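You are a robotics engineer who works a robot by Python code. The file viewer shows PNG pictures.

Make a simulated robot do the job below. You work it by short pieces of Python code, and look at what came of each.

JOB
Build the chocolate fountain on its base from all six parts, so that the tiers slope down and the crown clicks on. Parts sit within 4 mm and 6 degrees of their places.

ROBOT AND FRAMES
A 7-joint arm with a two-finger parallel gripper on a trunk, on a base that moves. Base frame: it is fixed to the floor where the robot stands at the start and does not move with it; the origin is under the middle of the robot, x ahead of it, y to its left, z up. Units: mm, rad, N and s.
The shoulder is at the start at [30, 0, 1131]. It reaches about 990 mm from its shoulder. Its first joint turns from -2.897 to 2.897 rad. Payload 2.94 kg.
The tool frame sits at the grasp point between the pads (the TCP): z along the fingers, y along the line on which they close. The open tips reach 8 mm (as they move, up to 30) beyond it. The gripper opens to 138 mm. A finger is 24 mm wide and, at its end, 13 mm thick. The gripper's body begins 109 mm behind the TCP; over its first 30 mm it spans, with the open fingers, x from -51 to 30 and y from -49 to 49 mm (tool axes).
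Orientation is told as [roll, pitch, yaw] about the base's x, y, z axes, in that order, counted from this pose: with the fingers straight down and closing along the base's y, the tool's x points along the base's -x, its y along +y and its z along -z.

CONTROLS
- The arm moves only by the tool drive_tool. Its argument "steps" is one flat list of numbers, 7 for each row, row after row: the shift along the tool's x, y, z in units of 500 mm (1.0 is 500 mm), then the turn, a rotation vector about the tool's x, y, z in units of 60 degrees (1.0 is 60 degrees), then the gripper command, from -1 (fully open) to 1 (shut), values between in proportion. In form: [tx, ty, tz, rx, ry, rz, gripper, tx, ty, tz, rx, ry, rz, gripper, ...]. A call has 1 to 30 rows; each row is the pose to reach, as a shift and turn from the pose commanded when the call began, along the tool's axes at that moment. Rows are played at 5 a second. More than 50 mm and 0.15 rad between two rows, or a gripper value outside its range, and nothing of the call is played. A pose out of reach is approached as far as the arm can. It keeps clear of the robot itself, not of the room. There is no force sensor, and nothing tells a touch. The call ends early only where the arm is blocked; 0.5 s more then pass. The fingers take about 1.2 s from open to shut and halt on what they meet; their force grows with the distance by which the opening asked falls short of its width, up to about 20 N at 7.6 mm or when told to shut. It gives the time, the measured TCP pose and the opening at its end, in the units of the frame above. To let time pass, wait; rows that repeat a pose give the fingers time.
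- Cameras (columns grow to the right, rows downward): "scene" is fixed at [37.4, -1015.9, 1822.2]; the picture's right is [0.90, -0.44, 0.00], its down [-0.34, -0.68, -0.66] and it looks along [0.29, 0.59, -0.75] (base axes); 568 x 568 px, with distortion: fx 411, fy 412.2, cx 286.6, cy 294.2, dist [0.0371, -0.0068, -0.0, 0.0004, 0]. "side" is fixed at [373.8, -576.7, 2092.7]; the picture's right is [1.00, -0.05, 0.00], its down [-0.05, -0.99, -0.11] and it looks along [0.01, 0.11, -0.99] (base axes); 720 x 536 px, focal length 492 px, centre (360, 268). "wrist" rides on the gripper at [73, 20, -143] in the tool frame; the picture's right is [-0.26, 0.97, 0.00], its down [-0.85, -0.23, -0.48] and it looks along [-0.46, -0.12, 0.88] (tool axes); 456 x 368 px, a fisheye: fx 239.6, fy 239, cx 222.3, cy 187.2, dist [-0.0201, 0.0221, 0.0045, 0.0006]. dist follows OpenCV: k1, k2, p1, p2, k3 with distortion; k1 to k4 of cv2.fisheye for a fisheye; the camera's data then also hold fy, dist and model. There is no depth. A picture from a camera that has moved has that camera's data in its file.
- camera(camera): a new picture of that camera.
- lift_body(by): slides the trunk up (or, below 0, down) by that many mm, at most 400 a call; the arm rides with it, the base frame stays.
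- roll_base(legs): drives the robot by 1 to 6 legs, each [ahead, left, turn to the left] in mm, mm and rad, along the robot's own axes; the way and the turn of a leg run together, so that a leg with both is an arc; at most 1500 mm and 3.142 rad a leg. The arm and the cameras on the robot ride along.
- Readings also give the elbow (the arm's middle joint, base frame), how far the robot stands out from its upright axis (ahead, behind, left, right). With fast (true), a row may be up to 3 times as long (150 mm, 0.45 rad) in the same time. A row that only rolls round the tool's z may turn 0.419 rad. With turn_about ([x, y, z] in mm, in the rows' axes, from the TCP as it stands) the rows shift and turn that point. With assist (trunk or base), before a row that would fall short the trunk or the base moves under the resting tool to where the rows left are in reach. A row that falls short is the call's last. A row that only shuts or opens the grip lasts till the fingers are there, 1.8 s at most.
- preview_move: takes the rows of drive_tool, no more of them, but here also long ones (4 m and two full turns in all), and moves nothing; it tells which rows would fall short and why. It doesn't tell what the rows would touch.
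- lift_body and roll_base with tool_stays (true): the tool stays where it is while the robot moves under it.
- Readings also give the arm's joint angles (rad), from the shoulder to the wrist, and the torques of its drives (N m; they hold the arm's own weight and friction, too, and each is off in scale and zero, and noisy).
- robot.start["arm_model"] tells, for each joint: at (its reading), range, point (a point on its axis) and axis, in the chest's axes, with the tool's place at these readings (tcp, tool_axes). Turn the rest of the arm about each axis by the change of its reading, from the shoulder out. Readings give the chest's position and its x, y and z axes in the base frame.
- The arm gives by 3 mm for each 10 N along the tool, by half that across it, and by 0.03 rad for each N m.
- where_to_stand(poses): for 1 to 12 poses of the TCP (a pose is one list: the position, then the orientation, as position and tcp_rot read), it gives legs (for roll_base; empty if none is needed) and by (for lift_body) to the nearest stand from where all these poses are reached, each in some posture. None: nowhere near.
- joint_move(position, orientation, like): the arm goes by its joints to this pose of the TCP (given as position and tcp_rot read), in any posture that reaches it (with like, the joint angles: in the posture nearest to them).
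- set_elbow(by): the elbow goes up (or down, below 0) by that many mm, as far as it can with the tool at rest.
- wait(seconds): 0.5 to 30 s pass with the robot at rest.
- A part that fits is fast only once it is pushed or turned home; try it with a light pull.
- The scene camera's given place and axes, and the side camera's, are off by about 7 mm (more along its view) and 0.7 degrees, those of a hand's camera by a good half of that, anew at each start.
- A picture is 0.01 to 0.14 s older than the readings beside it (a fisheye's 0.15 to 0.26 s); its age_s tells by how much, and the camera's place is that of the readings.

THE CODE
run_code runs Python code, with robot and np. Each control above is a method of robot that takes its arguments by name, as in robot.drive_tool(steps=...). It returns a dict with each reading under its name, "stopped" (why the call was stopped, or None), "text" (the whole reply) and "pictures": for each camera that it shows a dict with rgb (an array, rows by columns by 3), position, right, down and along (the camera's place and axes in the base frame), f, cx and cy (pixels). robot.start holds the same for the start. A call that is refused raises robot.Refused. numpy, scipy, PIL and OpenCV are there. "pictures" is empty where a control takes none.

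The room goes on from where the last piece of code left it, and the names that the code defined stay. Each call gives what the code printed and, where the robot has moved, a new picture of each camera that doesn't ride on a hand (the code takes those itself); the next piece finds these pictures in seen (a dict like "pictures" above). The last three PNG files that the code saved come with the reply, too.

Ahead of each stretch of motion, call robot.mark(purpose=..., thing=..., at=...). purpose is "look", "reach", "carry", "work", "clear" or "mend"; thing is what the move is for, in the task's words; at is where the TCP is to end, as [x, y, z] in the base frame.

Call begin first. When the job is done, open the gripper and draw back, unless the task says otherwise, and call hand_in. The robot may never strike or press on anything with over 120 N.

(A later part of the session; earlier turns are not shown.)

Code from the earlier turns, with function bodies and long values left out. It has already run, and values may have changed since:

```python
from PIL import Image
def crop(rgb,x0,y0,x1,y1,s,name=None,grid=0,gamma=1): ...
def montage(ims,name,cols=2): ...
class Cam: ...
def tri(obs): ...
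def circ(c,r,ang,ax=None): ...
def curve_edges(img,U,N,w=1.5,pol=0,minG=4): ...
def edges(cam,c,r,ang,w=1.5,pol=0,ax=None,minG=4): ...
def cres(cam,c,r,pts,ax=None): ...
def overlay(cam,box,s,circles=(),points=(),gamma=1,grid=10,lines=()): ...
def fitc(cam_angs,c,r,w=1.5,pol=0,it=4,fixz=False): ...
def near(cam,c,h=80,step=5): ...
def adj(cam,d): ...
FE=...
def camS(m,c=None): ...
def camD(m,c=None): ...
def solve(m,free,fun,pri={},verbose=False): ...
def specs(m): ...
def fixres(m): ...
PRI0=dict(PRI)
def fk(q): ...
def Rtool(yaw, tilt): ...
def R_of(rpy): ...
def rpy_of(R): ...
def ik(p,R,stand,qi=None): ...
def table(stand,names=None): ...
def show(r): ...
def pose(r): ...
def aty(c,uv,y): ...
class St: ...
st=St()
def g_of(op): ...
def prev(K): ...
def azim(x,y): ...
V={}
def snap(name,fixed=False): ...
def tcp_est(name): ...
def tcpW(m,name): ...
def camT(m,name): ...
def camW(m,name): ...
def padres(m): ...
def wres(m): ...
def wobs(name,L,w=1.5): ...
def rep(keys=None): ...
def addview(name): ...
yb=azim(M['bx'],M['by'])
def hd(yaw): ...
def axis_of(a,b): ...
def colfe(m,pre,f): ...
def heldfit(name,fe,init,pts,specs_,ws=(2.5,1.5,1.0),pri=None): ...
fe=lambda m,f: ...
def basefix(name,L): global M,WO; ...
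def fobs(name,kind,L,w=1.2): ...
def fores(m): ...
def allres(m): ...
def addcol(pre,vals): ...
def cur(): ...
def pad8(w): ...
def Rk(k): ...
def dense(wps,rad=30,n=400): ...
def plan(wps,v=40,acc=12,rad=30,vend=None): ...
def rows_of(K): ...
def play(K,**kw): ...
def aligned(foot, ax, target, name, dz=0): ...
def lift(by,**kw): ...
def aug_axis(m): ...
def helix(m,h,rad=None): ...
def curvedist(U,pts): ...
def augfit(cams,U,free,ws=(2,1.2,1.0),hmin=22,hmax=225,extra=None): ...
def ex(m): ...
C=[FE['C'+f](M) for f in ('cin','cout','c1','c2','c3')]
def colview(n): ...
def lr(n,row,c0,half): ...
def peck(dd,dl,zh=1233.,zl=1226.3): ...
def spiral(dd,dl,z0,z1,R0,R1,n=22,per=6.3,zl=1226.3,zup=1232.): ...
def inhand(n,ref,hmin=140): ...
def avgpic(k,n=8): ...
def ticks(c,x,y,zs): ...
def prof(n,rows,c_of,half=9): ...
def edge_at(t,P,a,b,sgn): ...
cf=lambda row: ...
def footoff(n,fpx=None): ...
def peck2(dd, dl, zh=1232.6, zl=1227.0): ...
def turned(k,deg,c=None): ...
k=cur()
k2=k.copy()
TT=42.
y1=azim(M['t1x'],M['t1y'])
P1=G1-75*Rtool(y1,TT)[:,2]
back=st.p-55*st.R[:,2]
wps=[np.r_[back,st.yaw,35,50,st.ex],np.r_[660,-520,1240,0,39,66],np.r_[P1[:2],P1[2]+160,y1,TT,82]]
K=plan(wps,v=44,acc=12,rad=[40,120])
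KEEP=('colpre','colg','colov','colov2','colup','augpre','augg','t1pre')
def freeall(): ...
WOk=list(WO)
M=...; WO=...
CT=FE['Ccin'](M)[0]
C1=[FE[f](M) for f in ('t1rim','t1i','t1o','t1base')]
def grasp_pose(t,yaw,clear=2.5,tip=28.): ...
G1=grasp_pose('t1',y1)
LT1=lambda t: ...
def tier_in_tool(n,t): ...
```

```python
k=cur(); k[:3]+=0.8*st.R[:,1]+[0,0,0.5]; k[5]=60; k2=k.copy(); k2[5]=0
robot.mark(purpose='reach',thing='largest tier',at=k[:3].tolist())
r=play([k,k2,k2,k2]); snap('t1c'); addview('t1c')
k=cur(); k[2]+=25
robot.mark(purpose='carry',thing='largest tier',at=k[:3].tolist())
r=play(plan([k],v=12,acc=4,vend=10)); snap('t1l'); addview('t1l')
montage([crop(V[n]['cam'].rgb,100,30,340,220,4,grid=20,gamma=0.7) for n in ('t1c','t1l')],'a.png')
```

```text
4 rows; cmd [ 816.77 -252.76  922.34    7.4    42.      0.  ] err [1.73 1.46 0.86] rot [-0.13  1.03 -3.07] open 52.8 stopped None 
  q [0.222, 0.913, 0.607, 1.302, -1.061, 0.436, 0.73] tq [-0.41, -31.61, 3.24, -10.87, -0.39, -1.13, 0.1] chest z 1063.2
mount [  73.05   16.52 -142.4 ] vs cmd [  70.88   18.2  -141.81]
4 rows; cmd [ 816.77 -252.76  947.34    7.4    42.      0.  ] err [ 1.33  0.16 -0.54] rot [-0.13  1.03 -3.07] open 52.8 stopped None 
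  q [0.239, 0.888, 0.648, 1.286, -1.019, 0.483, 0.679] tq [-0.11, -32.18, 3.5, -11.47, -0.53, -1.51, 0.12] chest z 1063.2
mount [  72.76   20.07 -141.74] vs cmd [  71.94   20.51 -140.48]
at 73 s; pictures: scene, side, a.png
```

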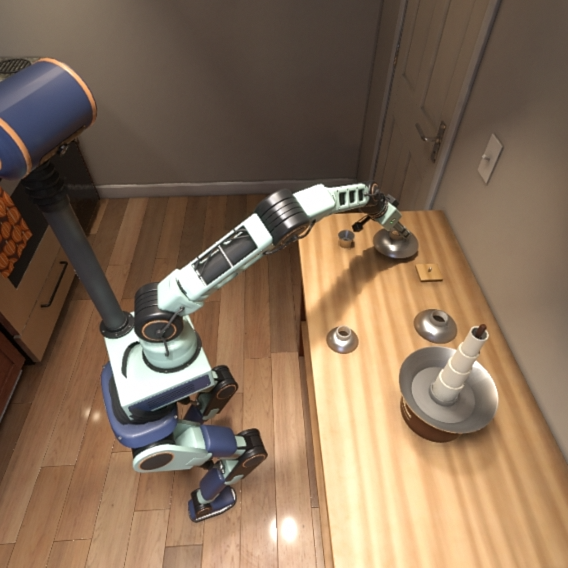

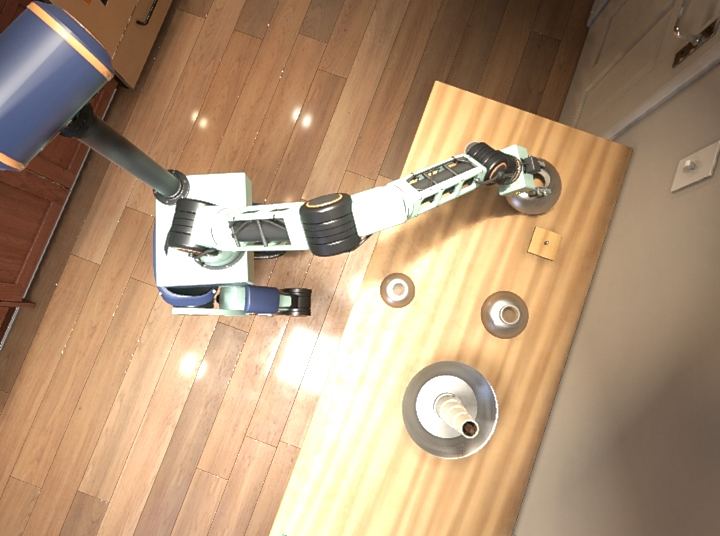

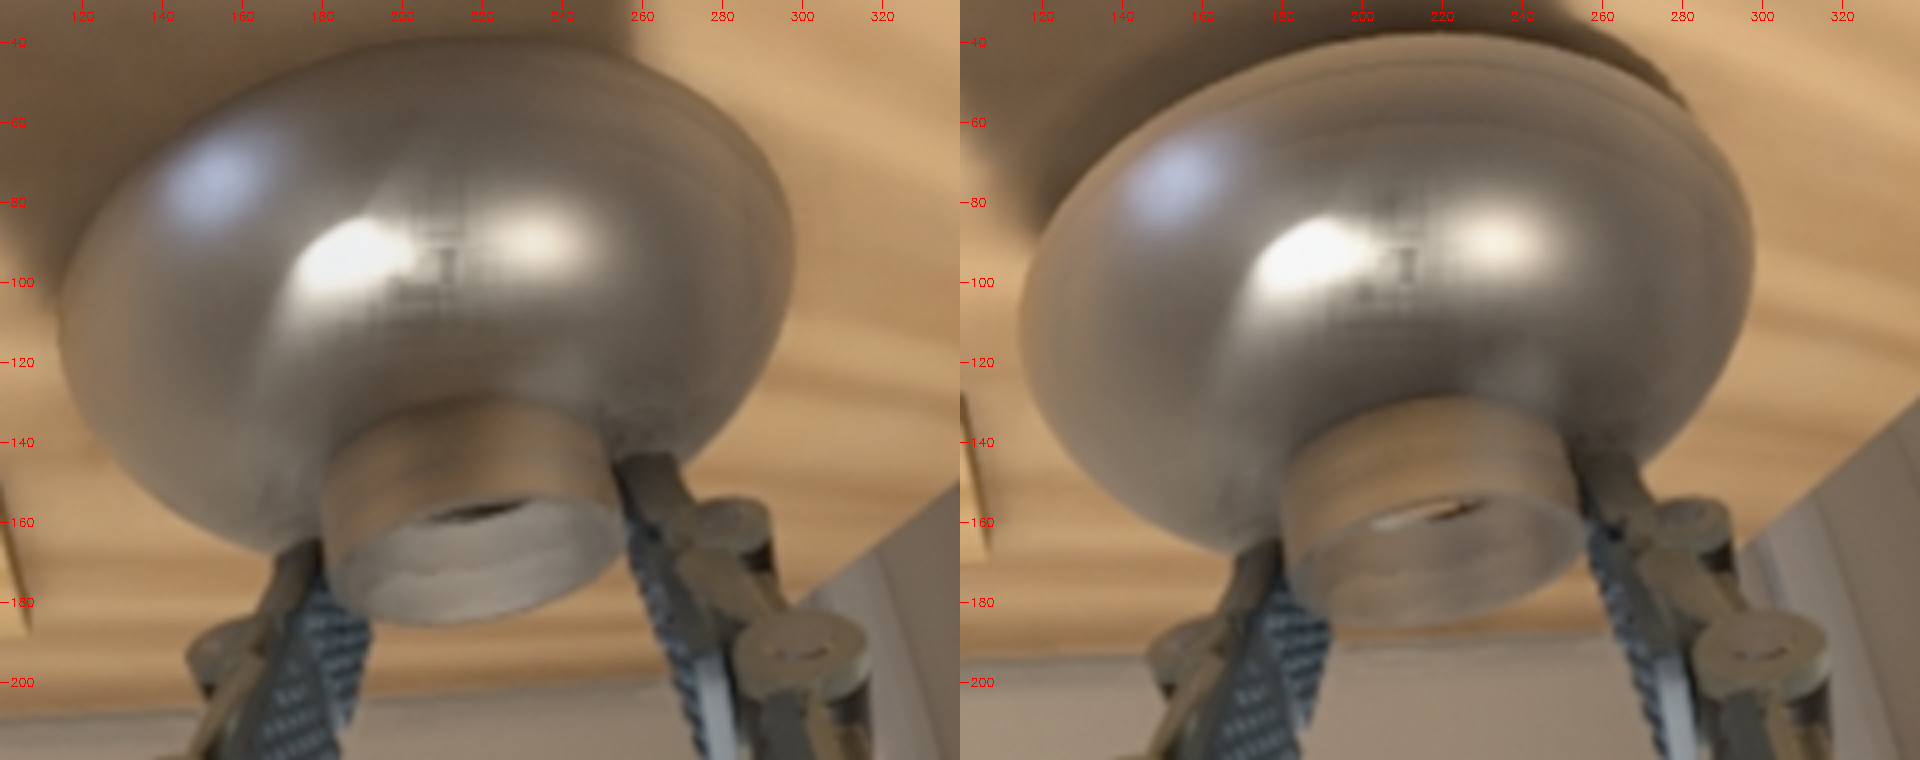

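```python
def tierfe(m,t,f):
    ax=axis_of(m['ha'],m['hb']); o=np.array([m['hx'],m['hy'],m['hz']]); c,r=FE[t+f](m)
    return o+ax*(c[2]-m['tz']),r,ax
def tierfit(n,t,init,use=('w',),ws=(3,2,1.2),extra=()):
    sp=[('w','rim',100,0,0),('w','i',55,180,0),('w','o',70,180,0),('w','base',60,0,0),('w','i',25,0,0)] if 'w' in use else []
    if 's' in use: sp+=[('s','rim',80,0,0)]
    if 'd' in use: sp+=[('d','rim',100,180,0)]
    return heldfit(n,lambda m,f:tierfe(m,t,f),init,[],sp+list(extra),ws=ws)
p,R=tcpW(M,'t1l')
m,cams,E=tierfit('t1l','t1',dict(hx=M['t1x'],hy=M['t1y'],hz=M['tz']+25,ha=0,hb=0))
o1=R.T@(np.array([m['hx'],m['hy'],m['hz']])-p); a1=R.T@axis_of(m['ha'],m['hb']); print('rim centre in tool',o1,'axis',a1,'world axis at base',Rtool(yb,TT)@a1)
Rb=Rtool(yb,TT); off=Rb@(o1+a1*35); zrim=(Rb@o1)[2]; print(off,zrim)
TP=np.array([CT[0]-off[0],CT[1]-off[1],0]); zhi=1229-zrim; zlo=M['Cz']+M['ch2']+13-28-zrim
def over_path(first,zhi,zlo,TP,rt):
    dirn=(np.array(first[:2])-TP[:2]); dirn/=np.linalg.norm(dirn)
    a=TP[:2]+dirn*(rt+50)
    return [first,np.r_[a,zhi+2,yb+9,TT,0],np.r_[TP[:2],zhi+4,yb,TT,0],np.r_[TP[:2],zlo,yb,TT,0]]
def clearance(K,o,rt):
    out=[]
    for k in K:
        cpt=k[:3]+Rk(k)@o; out.append((np.linalg.norm(cpt[:2]-CT[:2]),cpt[2]))
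    return np.array(out)
wps=over_path(np.r_[800,-290,1030,4,TT,0],zhi,zlo,TP,75)
K=plan(wps,v=40,acc=12,rad=[70,60,22],vend=6); prev(K); print(np.c_[K[:,:4],clearance(K,o1,75)])
```

```text
{'hx': (825.15, 0.27), 'hy': (-251.57, 0.15), 'hz': (886.15, 0.15), 'ha': (0.0067, 0.0039), 'hb': (0.0066, 0.0036)} rms 1.38 [40, 16, 14, 15, 6]
rim centre in tool [34.87 -0.05 49.97] axis [-0.67  0.01 -0.74] world axis at base [0.01 0.   1.  ]
[  6.11  -4.74 -25.47] -60.46747585618327
27 every row is in reach
[[ 815.27 -256.09  954.74    7.09  580.94  894.27]
 [ 811.43 -264.6   973.46    6.32  571.53  912.99]
 [ 804.27 -279.96 1001.51    4.91  554.44  941.05]
 [ 793.65 -301.84 1031.05    2.9   529.88  970.59]
 [ 780.89 -327.32 1055.82    0.56  501.12  995.35]
 [ 766.68 -355.18 1076.33   -2.    469.54 1015.86]
 [ 752.31 -383.29 1096.31   -4.59  437.66 1035.84]
 [ 737.93 -411.4  1116.29   -7.18  405.77 1055.82]
 [ 723.56 -439.51 1136.27   -9.77  373.87 1075.8 ]
 [ 709.19 -467.62 1156.25  -12.36  341.97 1095.78]
 [ 694.82 -495.73 1176.23  -14.95  310.07 1115.76]
 [ 680.45 -523.84 1196.21  -17.53  278.17 1135.74]
 [ 666.07 -551.96 1216.19  -20.12  246.26 1155.72]
 [ 651.7  -580.07 1236.17  -22.71  214.35 1175.7 ]
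 [ 637.33 -608.18 1256.15  -25.3   182.44 1195.68]
 [ 622.57 -637.05 1274.5   -27.92  149.66 1214.03]
 [ 606.64 -668.22 1286.71  -30.63  114.3  1226.24]
 [ 589.94 -700.87 1292.07  -33.35   77.28 1231.61]
 [ 573.02 -733.97 1292.83  -36.03   39.75 1232.37]
 [ 556.88 -765.53 1286.6   -38.58    3.98 1226.13]
 [ 555.02 -769.17 1247.81  -38.88    0.28 1187.35]
 [ 555.02 -769.17 1211.01  -38.88    0.28 1150.54]
 [ 555.02 -769.17 1180.3   -38.88    0.28 1119.83]
 [ 555.02 -769.17 1155.72  -38.88    0.28 1095.25]
 [ 555.02 -769.17 1137.35  -38.88    0.28 1076.89]
 [ 555.02 -769.17 1125.34  -38.88    0.28 1064.87]
 [ 555.02 -769.17 1120.2   -38.88    0.28 1059.74]]
at 73 s; pictures: scene, side
```

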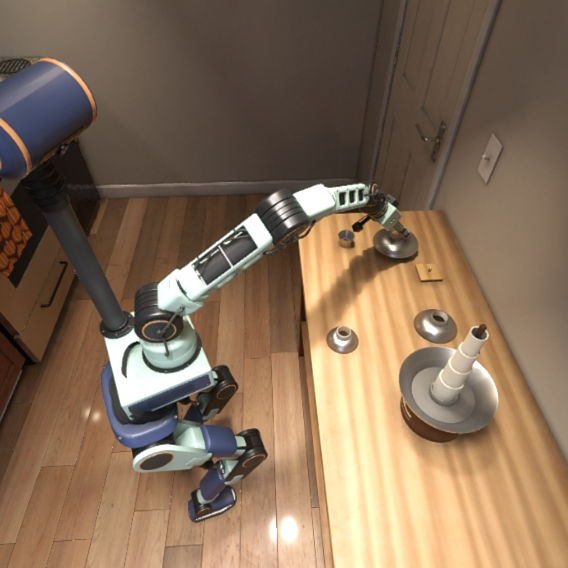

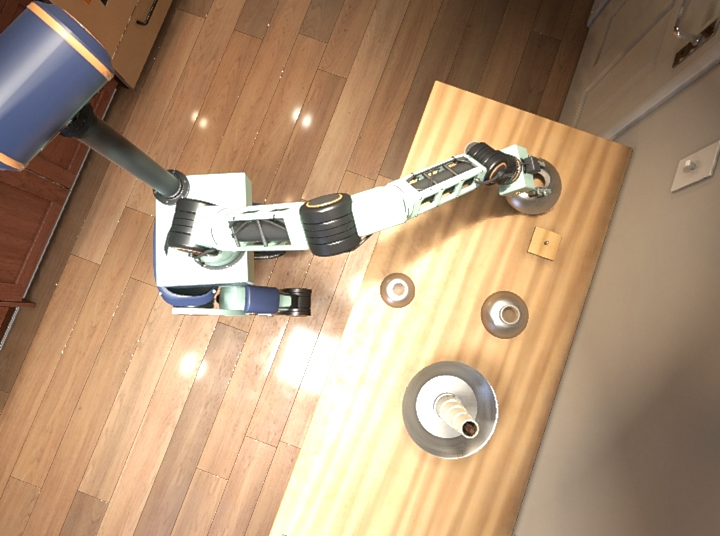

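```python
def plan_from(k0,wps,**kw):
    sv=(st.p.copy(),st.yaw,st.tilt,st.op,st.ex.copy())
    st.p=k0[:3].copy(); st.yaw,st.tilt,st.op=k0[3:6]; st.ex=k0[6:].copy()
    K=plan(wps,**kw); st.p,st.yaw,st.tilt,st.op,st.ex=sv; return K
def over_rows(first,zhi,zlo,TP,rt):
    wps=over_path(first,zhi,zlo,TP,rt); wps[2][2]=zhi
    Ka=plan(wps[:3],v=46,acc=16,rad=[70,60],vend=16); Kb=plan_from(Ka[-1],wps[3:],v=32,acc=12,vend=8)
    return np.vstack([Ka,Kb])
K=over_rows(np.r_[800,-290,1030,4,TT,0],zhi,zlo,TP,75); print(len(K))
robot.mark(purpose='carry',thing='largest tier',at=K[-1,:3].tolist())
if len(K)>30: play(K[:len(K)-9]); play(K[len(K)-9:])
else: play(K)
snap('t1ov'); addview('t1ov')
for i in range(6): PRI0[f't1ov_{i}']=(0,1.2 if i<3 else 0.003)
C=[FE['C'+f](M) for f in ('cin','cout','c1','c2','c3')]
p,R=tcpW(M,'t1ov'); o=p+R@o1; m=dict(M); m.update(hx=o[0],hy=o[1],hz=o[2],ha=0.005,hb=0)
CH=[tierfe(m,'t1',f) for f in ('rim','i','o','base')]
Image.fromarray(overlay(camW(M,'t1ov'),(90,0,340,310),4,C+CH,gamma=0.7)).save('a.png')
montage([overlay(camS(M,V['t1ov']['scene']),(410,315,510,415),9,C+CH),overlay(camD(M,V['t1ov']['side']),(405,365,505,465),9,C+CH)],'c.png')
```

```text
27
27 rows; cmd [ 555.02 -769.17 1120.2   -38.88   42.      0.  ] err [ 0.78 -0.63 -1.2 ] rot [-0.46  2.99  1.52] open 52.8 stopped None 
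  q [1.274, 0.375, 0.777, 1.59, -0.545, 0.585, 0.394] tq [-0.21, -20.93, 2.24, -13.63, -0.24, -1.64, -0.01] chest z 1060.6
mount [  72.46   20.01 -143.48] vs cmd [  72.28   19.9  -142.05]
at 78 s; pictures: scene, side, a.png, c.png
```

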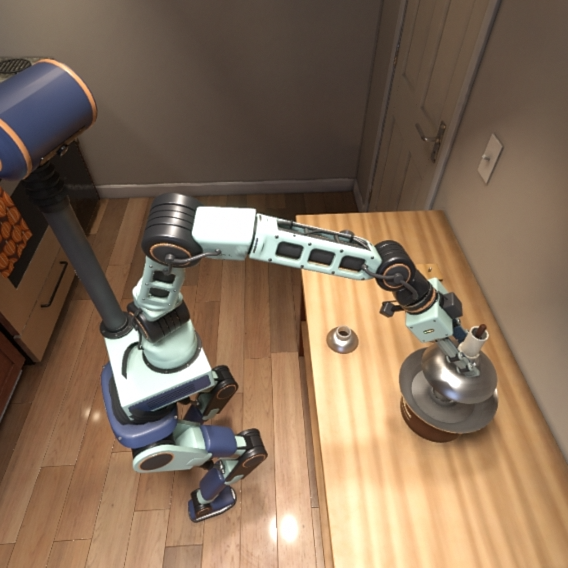

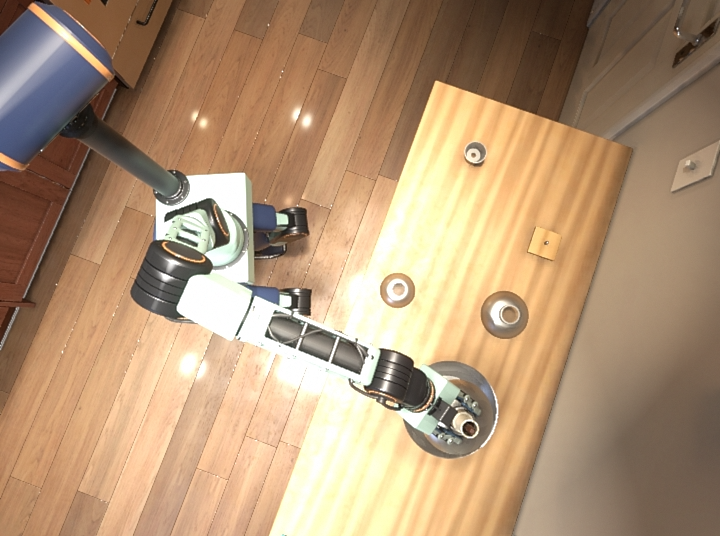

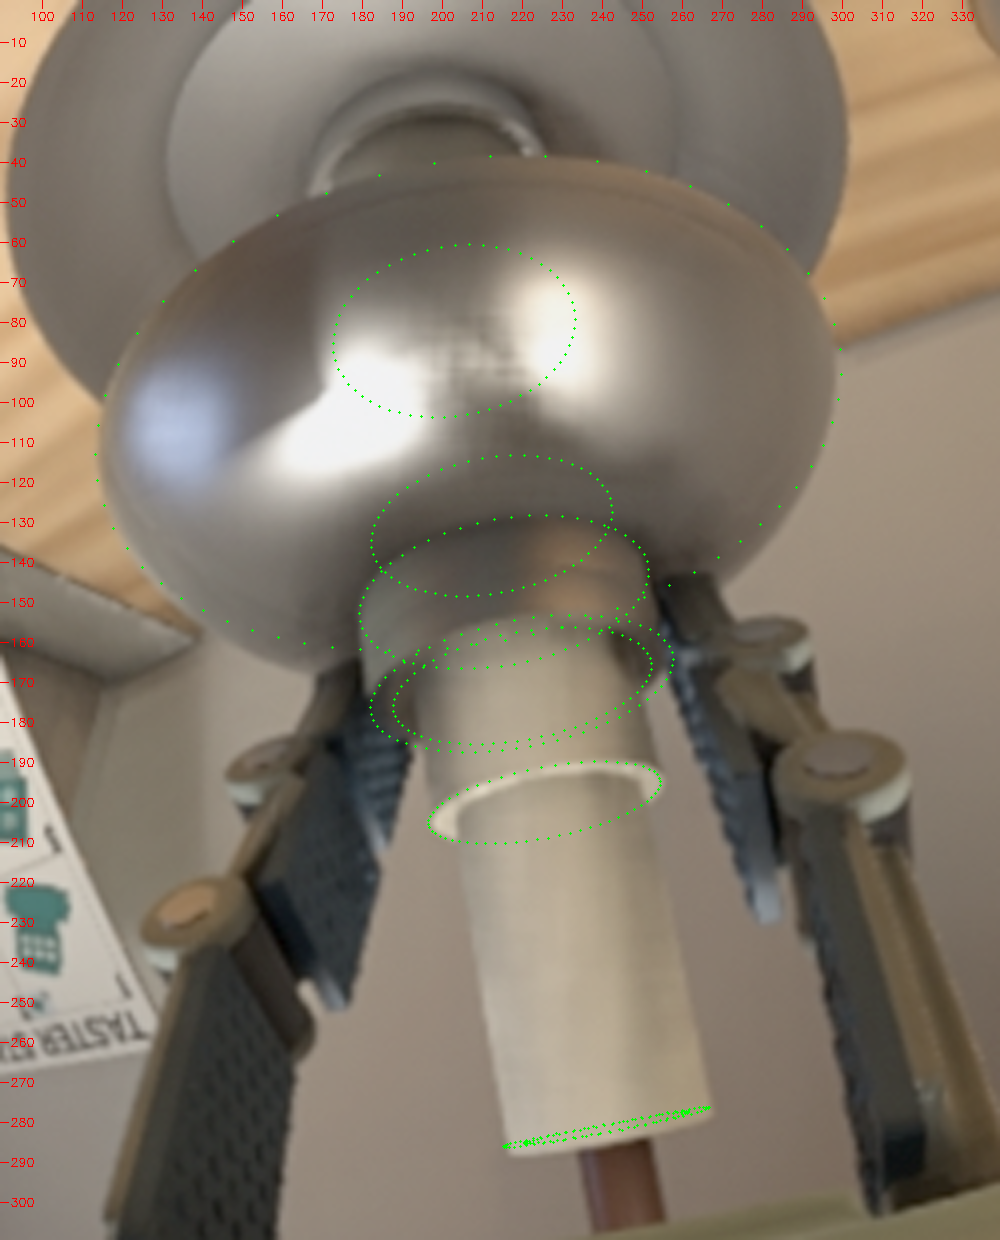

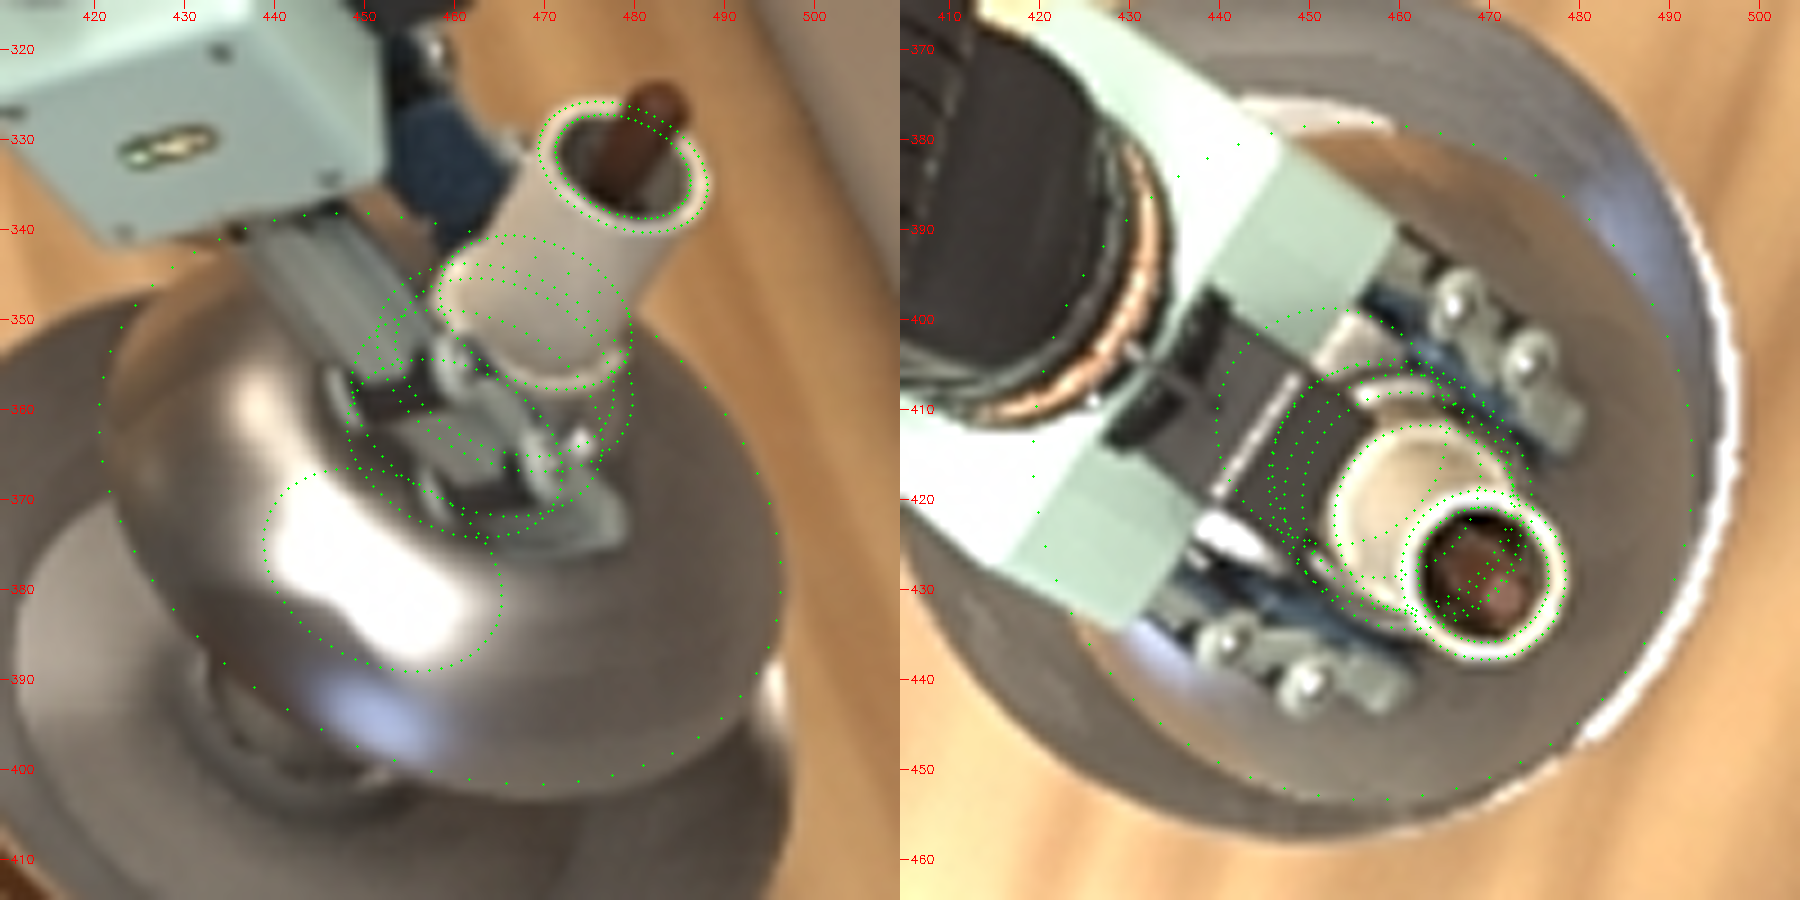

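```python
LBASE=[('bfloor',35,70,0),('bfloor',35,-70,0),('brim',30,85,0),('brim',30,-85,0),('bgo',60,0,-1)]
basefix('t1ov',[('Cc3',100,0,0),('Cc3i',80,0,1)]+LBASE)
def tierfe(m,t,f):
    ax=axis_of(m['ha'],m['hb']); o=np.array([m['hx'],m['hy'],m['hz']]); c,r=FE[t+f](m)
    return o+ax*(c[2]-m['tz']),r,ax
def sil(cam,c,r,zs,w=2.0):
    # centre line of an upright cylinder from its two outlines; gives sideways offset (mm) and width
    c=np.array(c,float); d=c[:2]-cam.pos[:2]; D=np.linalg.norm(d); d/=D; n=np.array([-d[1],d[0]]); out=[]
    for sg in (1,-1):
        al=np.arcsin(r/D); t=c[:2]+sg*n*r*np.cos(al)-d*r*np.sin(al)
        X=np.c_[np.tile(t,(len(zs),1)),zs]; U_=cam.proj(X); O=cam.proj(X+np.r_[sg*n,0])-U_; T=cam.proj(X+[0,0,1])-U_; T/=np.linalg.norm(T,axis=1)[:,None]
        N=np.c_[T[:,1],-T[:,0]]; sc=(N*O).sum(1); N*=np.sign(sc)[:,None]; v=[]
        for u,nn,s_ in zip(U_,N,np.abs(sc)):
            e=curve_edges(cam.rgb,u[None],nn[None],w,0,2)
            if len(e): v.append(((e[0]-u)@nn)/s_)
        out.append(np.median(v) if v else np.nan)
    return round((out[0]-out[1])/2,2),round(r+(out[0]+out[1])/2,2)
c=camW(M,'t1ov'); print('column top section',sil(c,CT,16.2,np.arange(1140,1180,2.)),'section 3',sil(c,CT,19.6,np.arange(1118,1128,1.)))
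p,R=tcpW(M,'t1ov'); o=p+R@o1; print('from hand',o,'tcp-cmd',p-st.p)
for use,ex_ in ((('w',),()),(('s','d'),()),(('w','s','d'),())):
    sp=[]
    if 'w' in use: sp+=[('w','rim',100,0,0),('w','base',80,0,0),('w','i',90,0,0),('w','o',25,95,0),('w','o',25,-95,0)]
    if 's' in use: sp+=[('s','rim',95,20,0)]
    if 'd' in use: sp+=[('d','rim',110,180,0)]
    m,cams,E=heldfit('t1ov',lambda m,f:tierfe(m,'t1',f),dict(hx=o[0],hy=o[1],hz=o[2],ha=0.005,hb=0,t1r=74.7),[],sp,ws=(2.5,1.5,1.2),pri={'ha':(0.005,0.006),'hb':(0,0.006),'t1r':(74.8,0.6)})
    d=tierfe(m,'t1','base')[0]-CT; print(use,'collar offset depth %.2f lateral %.2f'%(d@hd(yb),d@hd(yb+90)))
CH=[tierfe(m,'t1',f) for f in ('rim','i','o','base')]
Image.fromarray(overlay(cams['w'],(105,20,310,225),6,[FE['Cc3'](M)]+CH,[e for k,f,e in E if k=='w'],gamma=0.7)).save('a.png')
montage([overlay(cams['s'],(410,315,510,415),9,CH[:1],[e for k,f,e in E if k=='s']),overlay(cams['d'],(405,365,505,465),9,CH[:1],[e for k,f,e in E if k=='d'])],'c.png')
```

```text
t1ov [0.493, -1.349, -0.8913, 0.0042, 0.0067, -0.0002] 0.85 [33, 33, 14, 2, 11, 10, 9]
column top section (np.float64(0.09), np.float64(15.93)) section 3 (np.float64(-0.04), np.float64(19.45))
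from hand [ 561.19 -775.2  1058.11] tcp-cmd [ 0.88 -1.44 -1.56]
{'hx': (563.12, 0.38), 'hy': (-777.73, 0.39), 'hz': (1055.69, 0.25), 'ha': (-0.0011, 0.0039), 'hb': (0.0024, 0.0039), 't1r': (76.18, 0.27)} rms 1.26 [36, 22, 17, 5, 9]
('w',) collar offset depth 3.87 lateral -1.69
{'hx': (562.03, 0.57), 'hy': (-776.42, 0.42), 'hz': (1055.92, 1.28), 'ha': (0.004, 0.0059), 'hb': (0.0002, 0.0059), 't1r': (75.25, 0.31)} rms 0.31 [33, 38]
('s', 'd') collar offset depth 2.37 lateral -1.30
{'hx': (562.13, 0.19), 'hy': (-776.54, 0.2), 'hz': (1056.4, 0.21), 'ha': (0.0026, 0.0032), 'hb': (-0.0019, 0.0032), 't1r': (75.42, 0.14)} rms 1.02 [37, 21, 18, 5, 8, 33, 39]
('w', 's', 'd') collar offset depth 2.53 lateral -1.42
at 78 s; pictures: a.png, c.png
```

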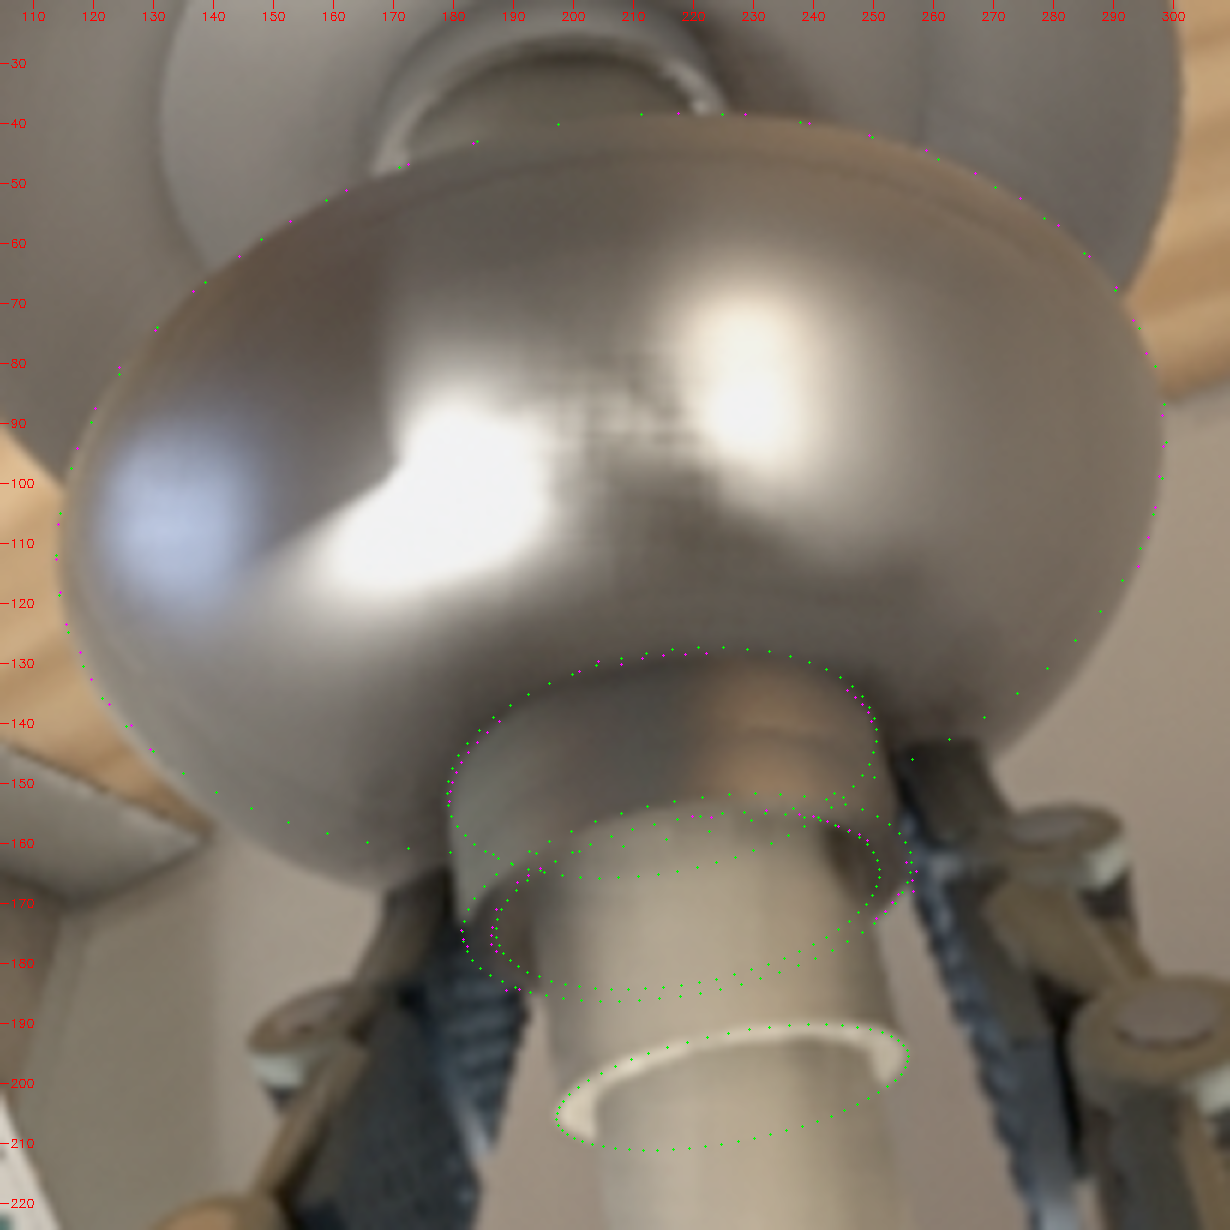

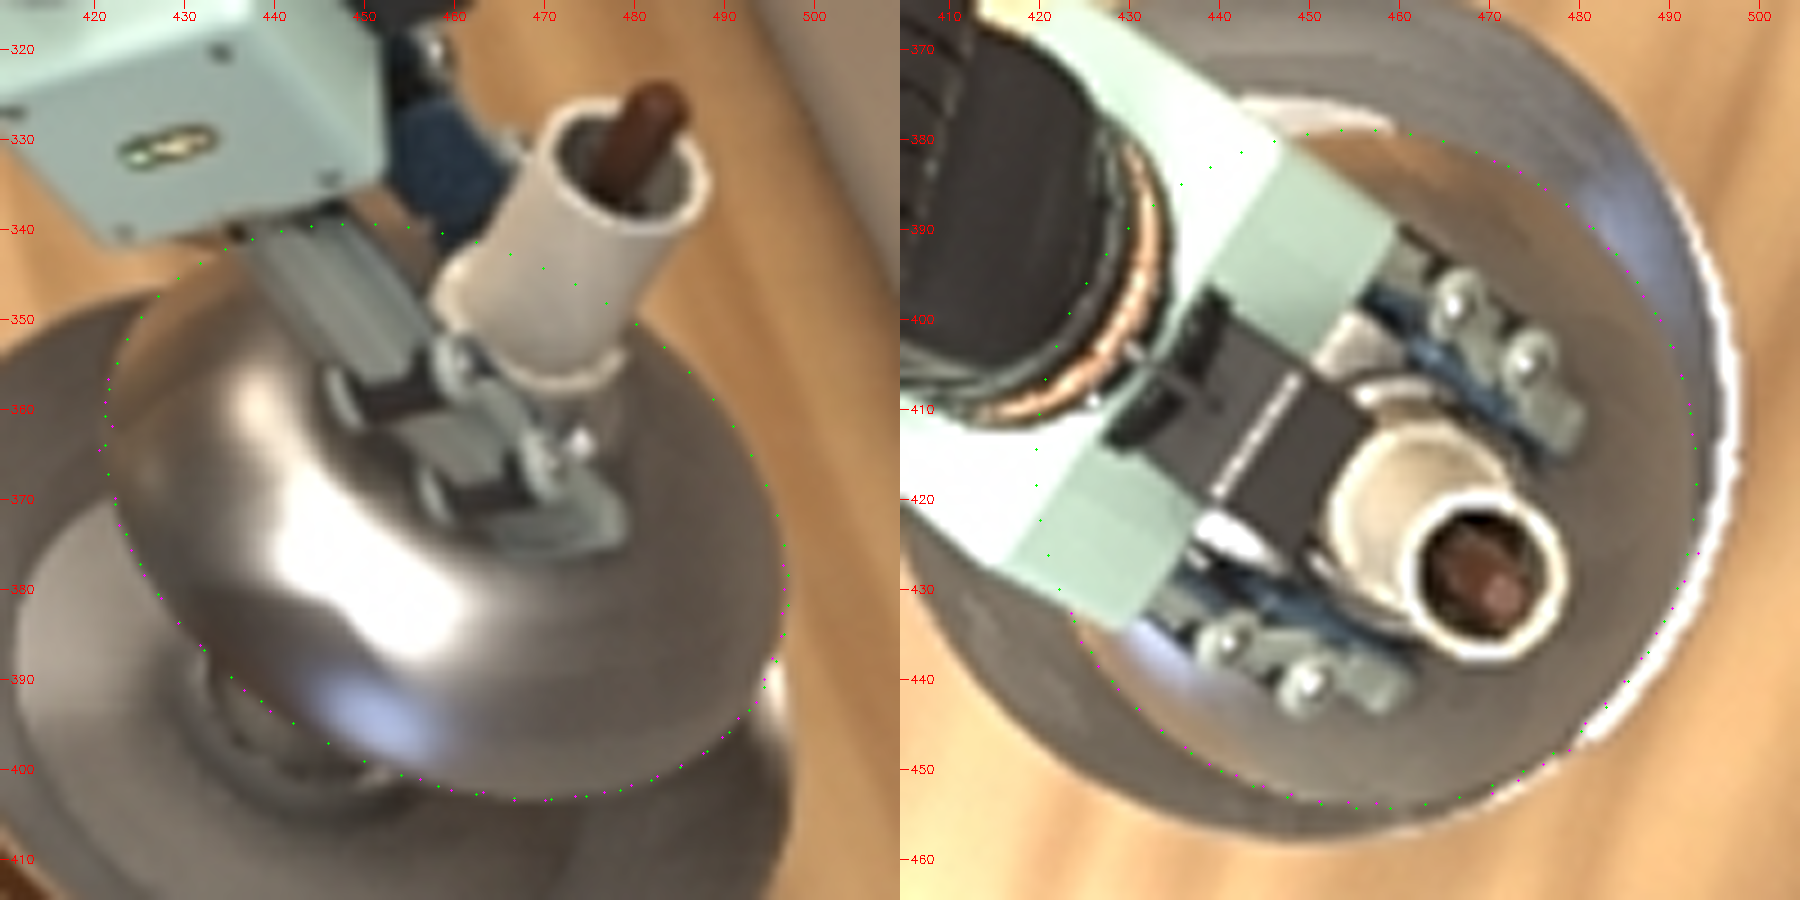

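```python
def tiermeas(n,t,o_in,colfeat,uses=(('s','d'),('w','s','d'))):
    snap(n); addview(n)
    for i in range(6): PRI0[f'{n}_{i}']=(0,1.2 if i<3 else 0.003)
    basefix(n,colfeat)
    p,R=tcpW(M,n); o=p+R@o_in; ax=R@a1; print('from hand',o,'tcp-cmd',p-st.p)
    for use in uses:
        sp=[]
        if 'w' in use: sp+=[('w','rim',100,0,0),('w','base',80,0,0),('w','i',90,0,0),('w','o',25,95,0),('w','o',25,-95,0)]
        if 's' in use: sp+=[('s','rim',95,20,0)]
        if 'd' in use: sp+=[('d','rim',110,180,0)]
        m,cams,E=heldfit(n,lambda m,f:tierfe(m,t,f),{'hx':o[0],'hy':o[1],'hz':o[2],'ha':ax[0],'hb':ax[1],t+'r':M[t+'r']},[],sp,ws=(2.5,1.5,1.2),pri={'ha':(ax[0],0.006),'hb':(ax[1],0.006),t+'r':(M[t+'r'],0.6)})
        d=tierfe(m,t,'base')[0]-CT; print(use,'collar offset depth %.2f lateral %.2f'%(d@hd(yb),d@hd(yb+90)))
    CH=[tierfe(m,t,f) for f in ('rim','i','o','base')]
    Image.fromarray(overlay(cams['w'],(105,20,310,290),4,[FE['C'+f](M) for f in ('c2','c3','cout')]+CH,[e for k,f,e in E if k=='w'],gamma=0.7)).save('a.png')
    montage([overlay(cams['s'],(410,305,510,415),8,CH[:1],[e for k,f,e in E if k=='s']),overlay(cams['d'],(405,365,505,465),8,CH[:1],[e for k,f,e in E if k=='d'])],'c.png')
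    return m,d
p,R=tcpW(M,'t1ov'); o1=R.T@(np.array([m['hx'],m['hy'],m['hz']])-p)
k=cur(); k[:3]+=-2.4*hd(yb)+1.4*hd(yb+90)+[0,0,-3]
robot.mark(purpose='carry',thing='largest tier',at=k[:3].tolist())
play(plan([k],v=4,acc=4))
m,d=tiermeas('t1ov2','t1',o1,[('Cc3',100,0,0),('Cc3i',80,0,1)]+LBASE)
```

```text
2 rows; cmd [ 554.03 -766.57 1117.2   -38.88   42.      0.  ] err [-0.43  1.27 -0.7 ] rot [-2.39 -0.6  -0.82] open 52.8 stopped None 
  q [1.271, 0.368, 0.771, 1.606, -0.546, 0.572, 0.405] tq [-0.37, -21.36, 2.01, -13.08, -0.34, -1.75, 0.04] chest z 1060.6
mount [  71.04   18.43 -140.95] vs cmd [  72.63   19.36 -141.02]
t1ov2 [1.568, -1.6651, 0.0338, 0.0039, 0.006, 0.0001] 1.04 [32, 33, 13, 1, 13, 10, 12]
from hand [ 561.64 -773.6  1054.4 ] tcp-cmd [ 1.21 -0.99 -0.59]
{'hx': (560.82, 0.54), 'hy': (-773.27, 0.41), 'hz': (1052.89, 1.22), 'ha': (0.0138, 0.0058), 'hb': (-0.0005, 0.0059), 't1r': (75.34, 0.29)} rms 0.22 [29, 34]
('s', 'd') collar offset depth -0.30 lateral 0.56
{'hx': (561.44, 0.2), 'hy': (-773.47, 0.2), 'hz': (1054.35, 0.2), 'ha': (0.0112, 0.0035), 'hb': (-0.0005, 0.0032), 't1r': (75.46, 0.14)} rms 0.84 [36, 21, 21, 5, 7, 31, 36]
('w', 's', 'd') collar offset depth 0.25 lateral 0.75
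at 79 s; pictures: scene, side, a.png, c.png
```

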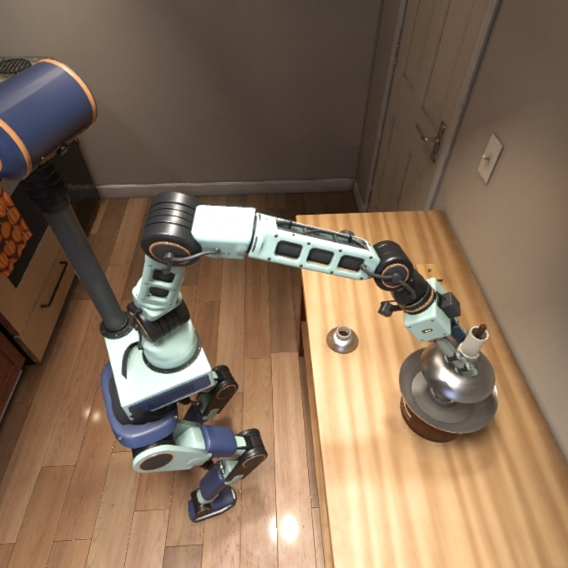

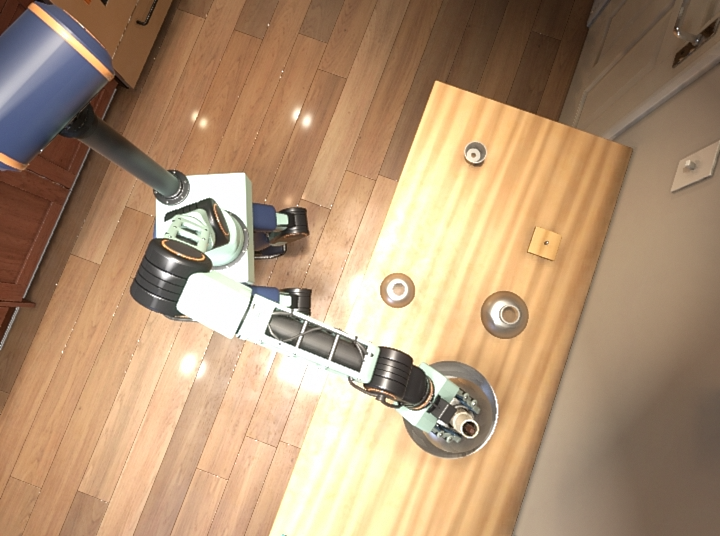

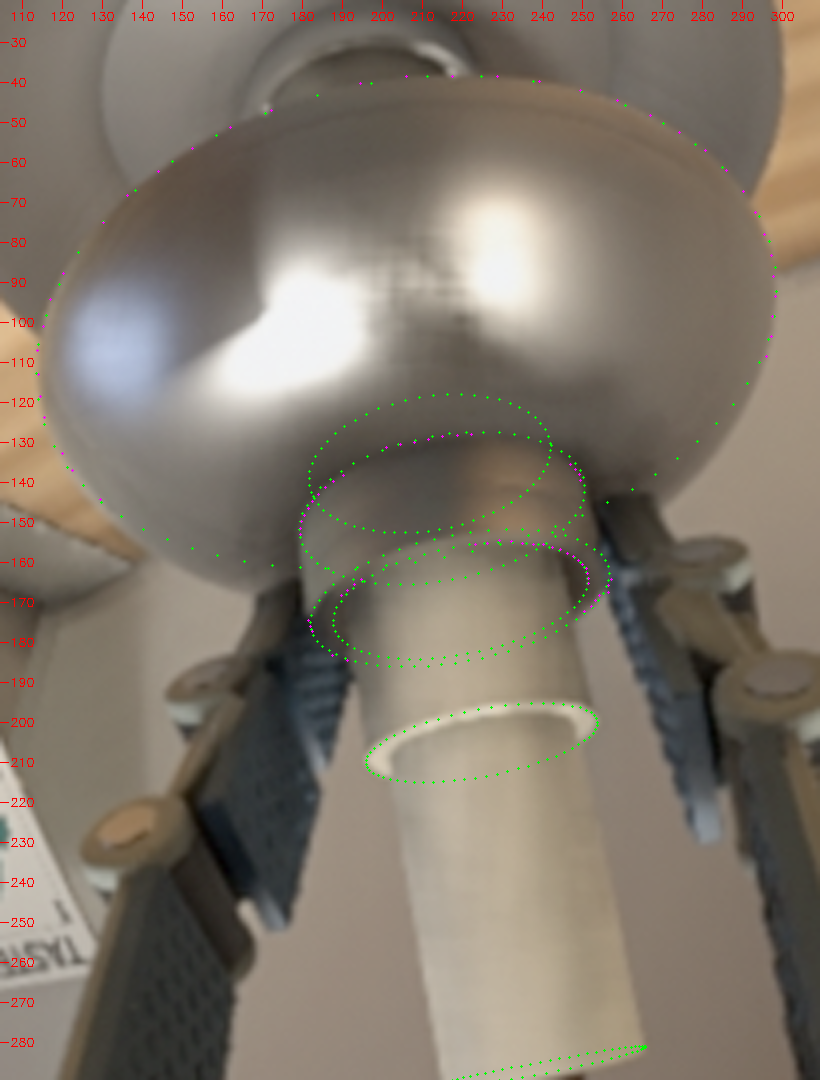

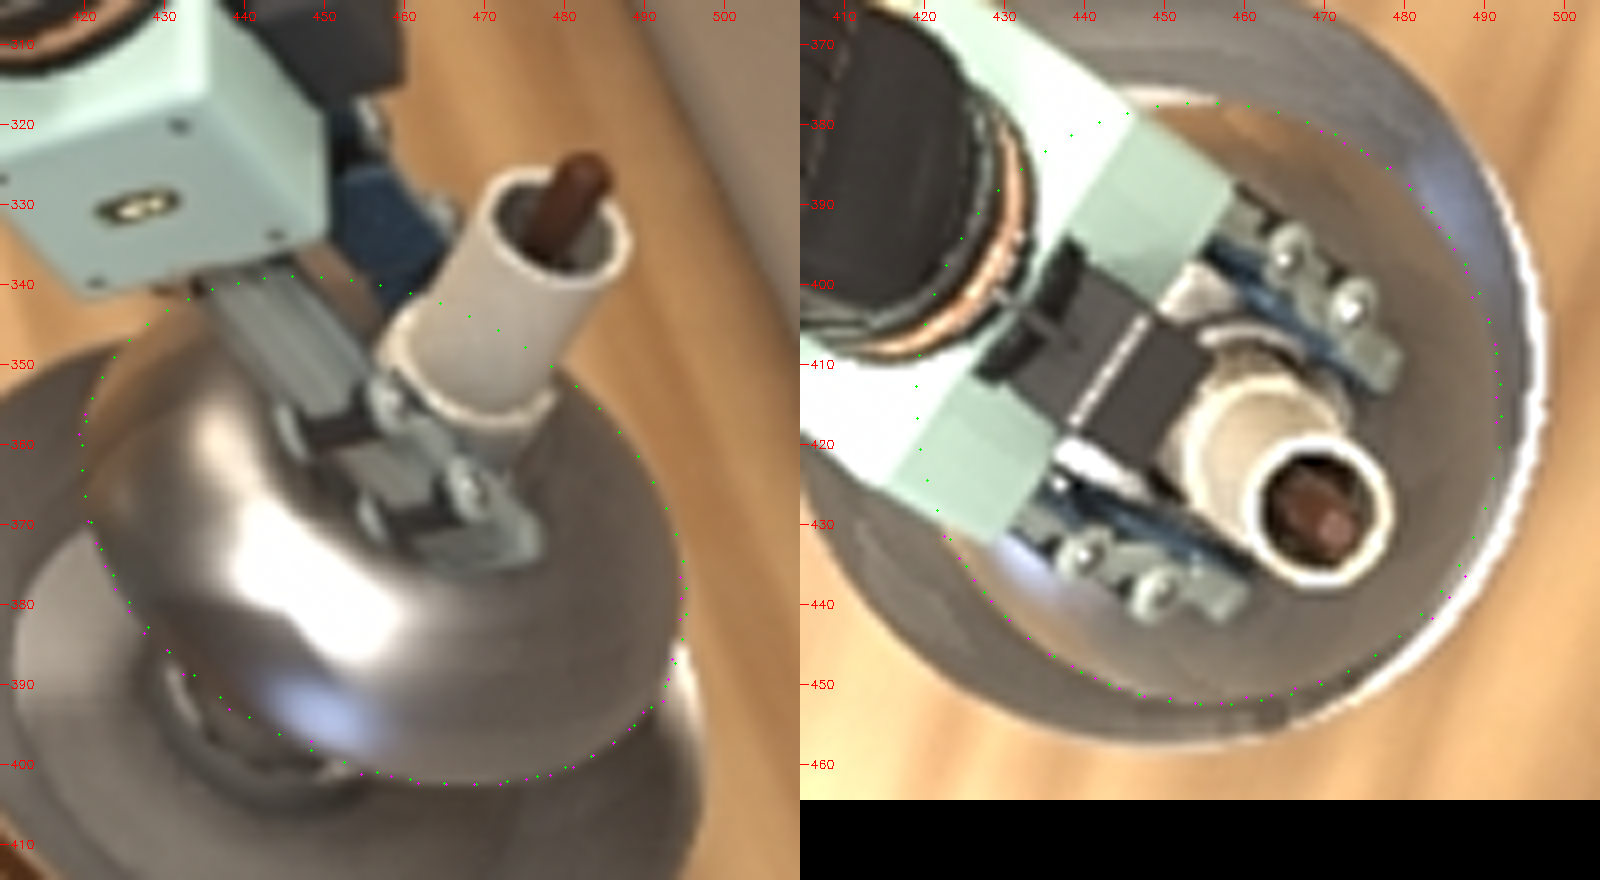

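```python
def isfree(r,tq6): return r['position'][2]-st.p[2]<1.6 and r['joint torques'][5]<tq6+0.55
tq6=st.r['joint torques'][5]
k=cur(); k[:3]+=-0.5*hd(yb+90)+[0,0,-2]; k2=k.copy(); k2[2]-=12
robot.mark(purpose='carry',thing='largest tier',at=[k[0],k[1],1055])
r=play(plan([k,k2],v=4.5,acc=4,rad=2))
if isfree(r,tq6):
    k=cur(); k[2]=1053.5; r=play(plan([k],v=11,acc=5,vend=2))
m,d=tiermeas('t1in','t1',o1,[('Cc3',100,0,0),('Cc2',80,0,0)]+LBASE[2:4],uses=(('s','d'),))
print('collar bottom over ledge 1:',m['hz']+28-(M['Cz']+M['ch1']))
```

```text
4 rows; cmd [ 553.72 -766.96 1103.2   -38.88   42.      0.  ] err [-0.12  1.16  0.9 ] rot [-2.39 -0.6   0.18] open 52.8 stopped None 
  q [1.258, 0.374, 0.75, 1.634, -0.564, 0.538, 0.422] tq [-0.09, -21.93, 2.16, -13.41, -0.21, -1.59, 0.03] chest z 1060.6
7 rows; cmd [ 553.72 -766.96 1053.5   -38.88   42.      0.  ] err [0.68 1.26 1.8 ] rot [-1.81 -1.06 -0.15] open 52.8 stopped None 
  q [1.182, 0.403, 0.648, 1.717, -0.649, 0.415, 0.52] tq [-0.91, -19.43, 1.54, -10.53, -0.22, -1.2, 0.08] chest z 1060.7
mount [  72.37   19.08 -141.6 ] vs cmd [  71.65   20.56 -142.96]
t1in [0.4709, -1.1508, -1.5571, -0.003, -0.0075, 0.0] 1.07 [36, 33, 12, 9]
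from hand [ 561.94 -773.31  991.58] tcp-cmd [0.95 0.08 0.16]
{'hx': (561.27, 0.62), 'hy': (-772.95, 0.47), 'hz': (989.98, 1.43), 'ha': (0.0007, 0.0059), 'hb': (0.0056, 0.0059), 't1r': (75.14, 0.33)} rms 0.3 [31, 40]
('s', 'd') collar offset depth -0.59 lateral 0.98
collar bottom over ledge 1: -1.8308028418497315
at 82 s; pictures: scene, side, a.png, c.png
```

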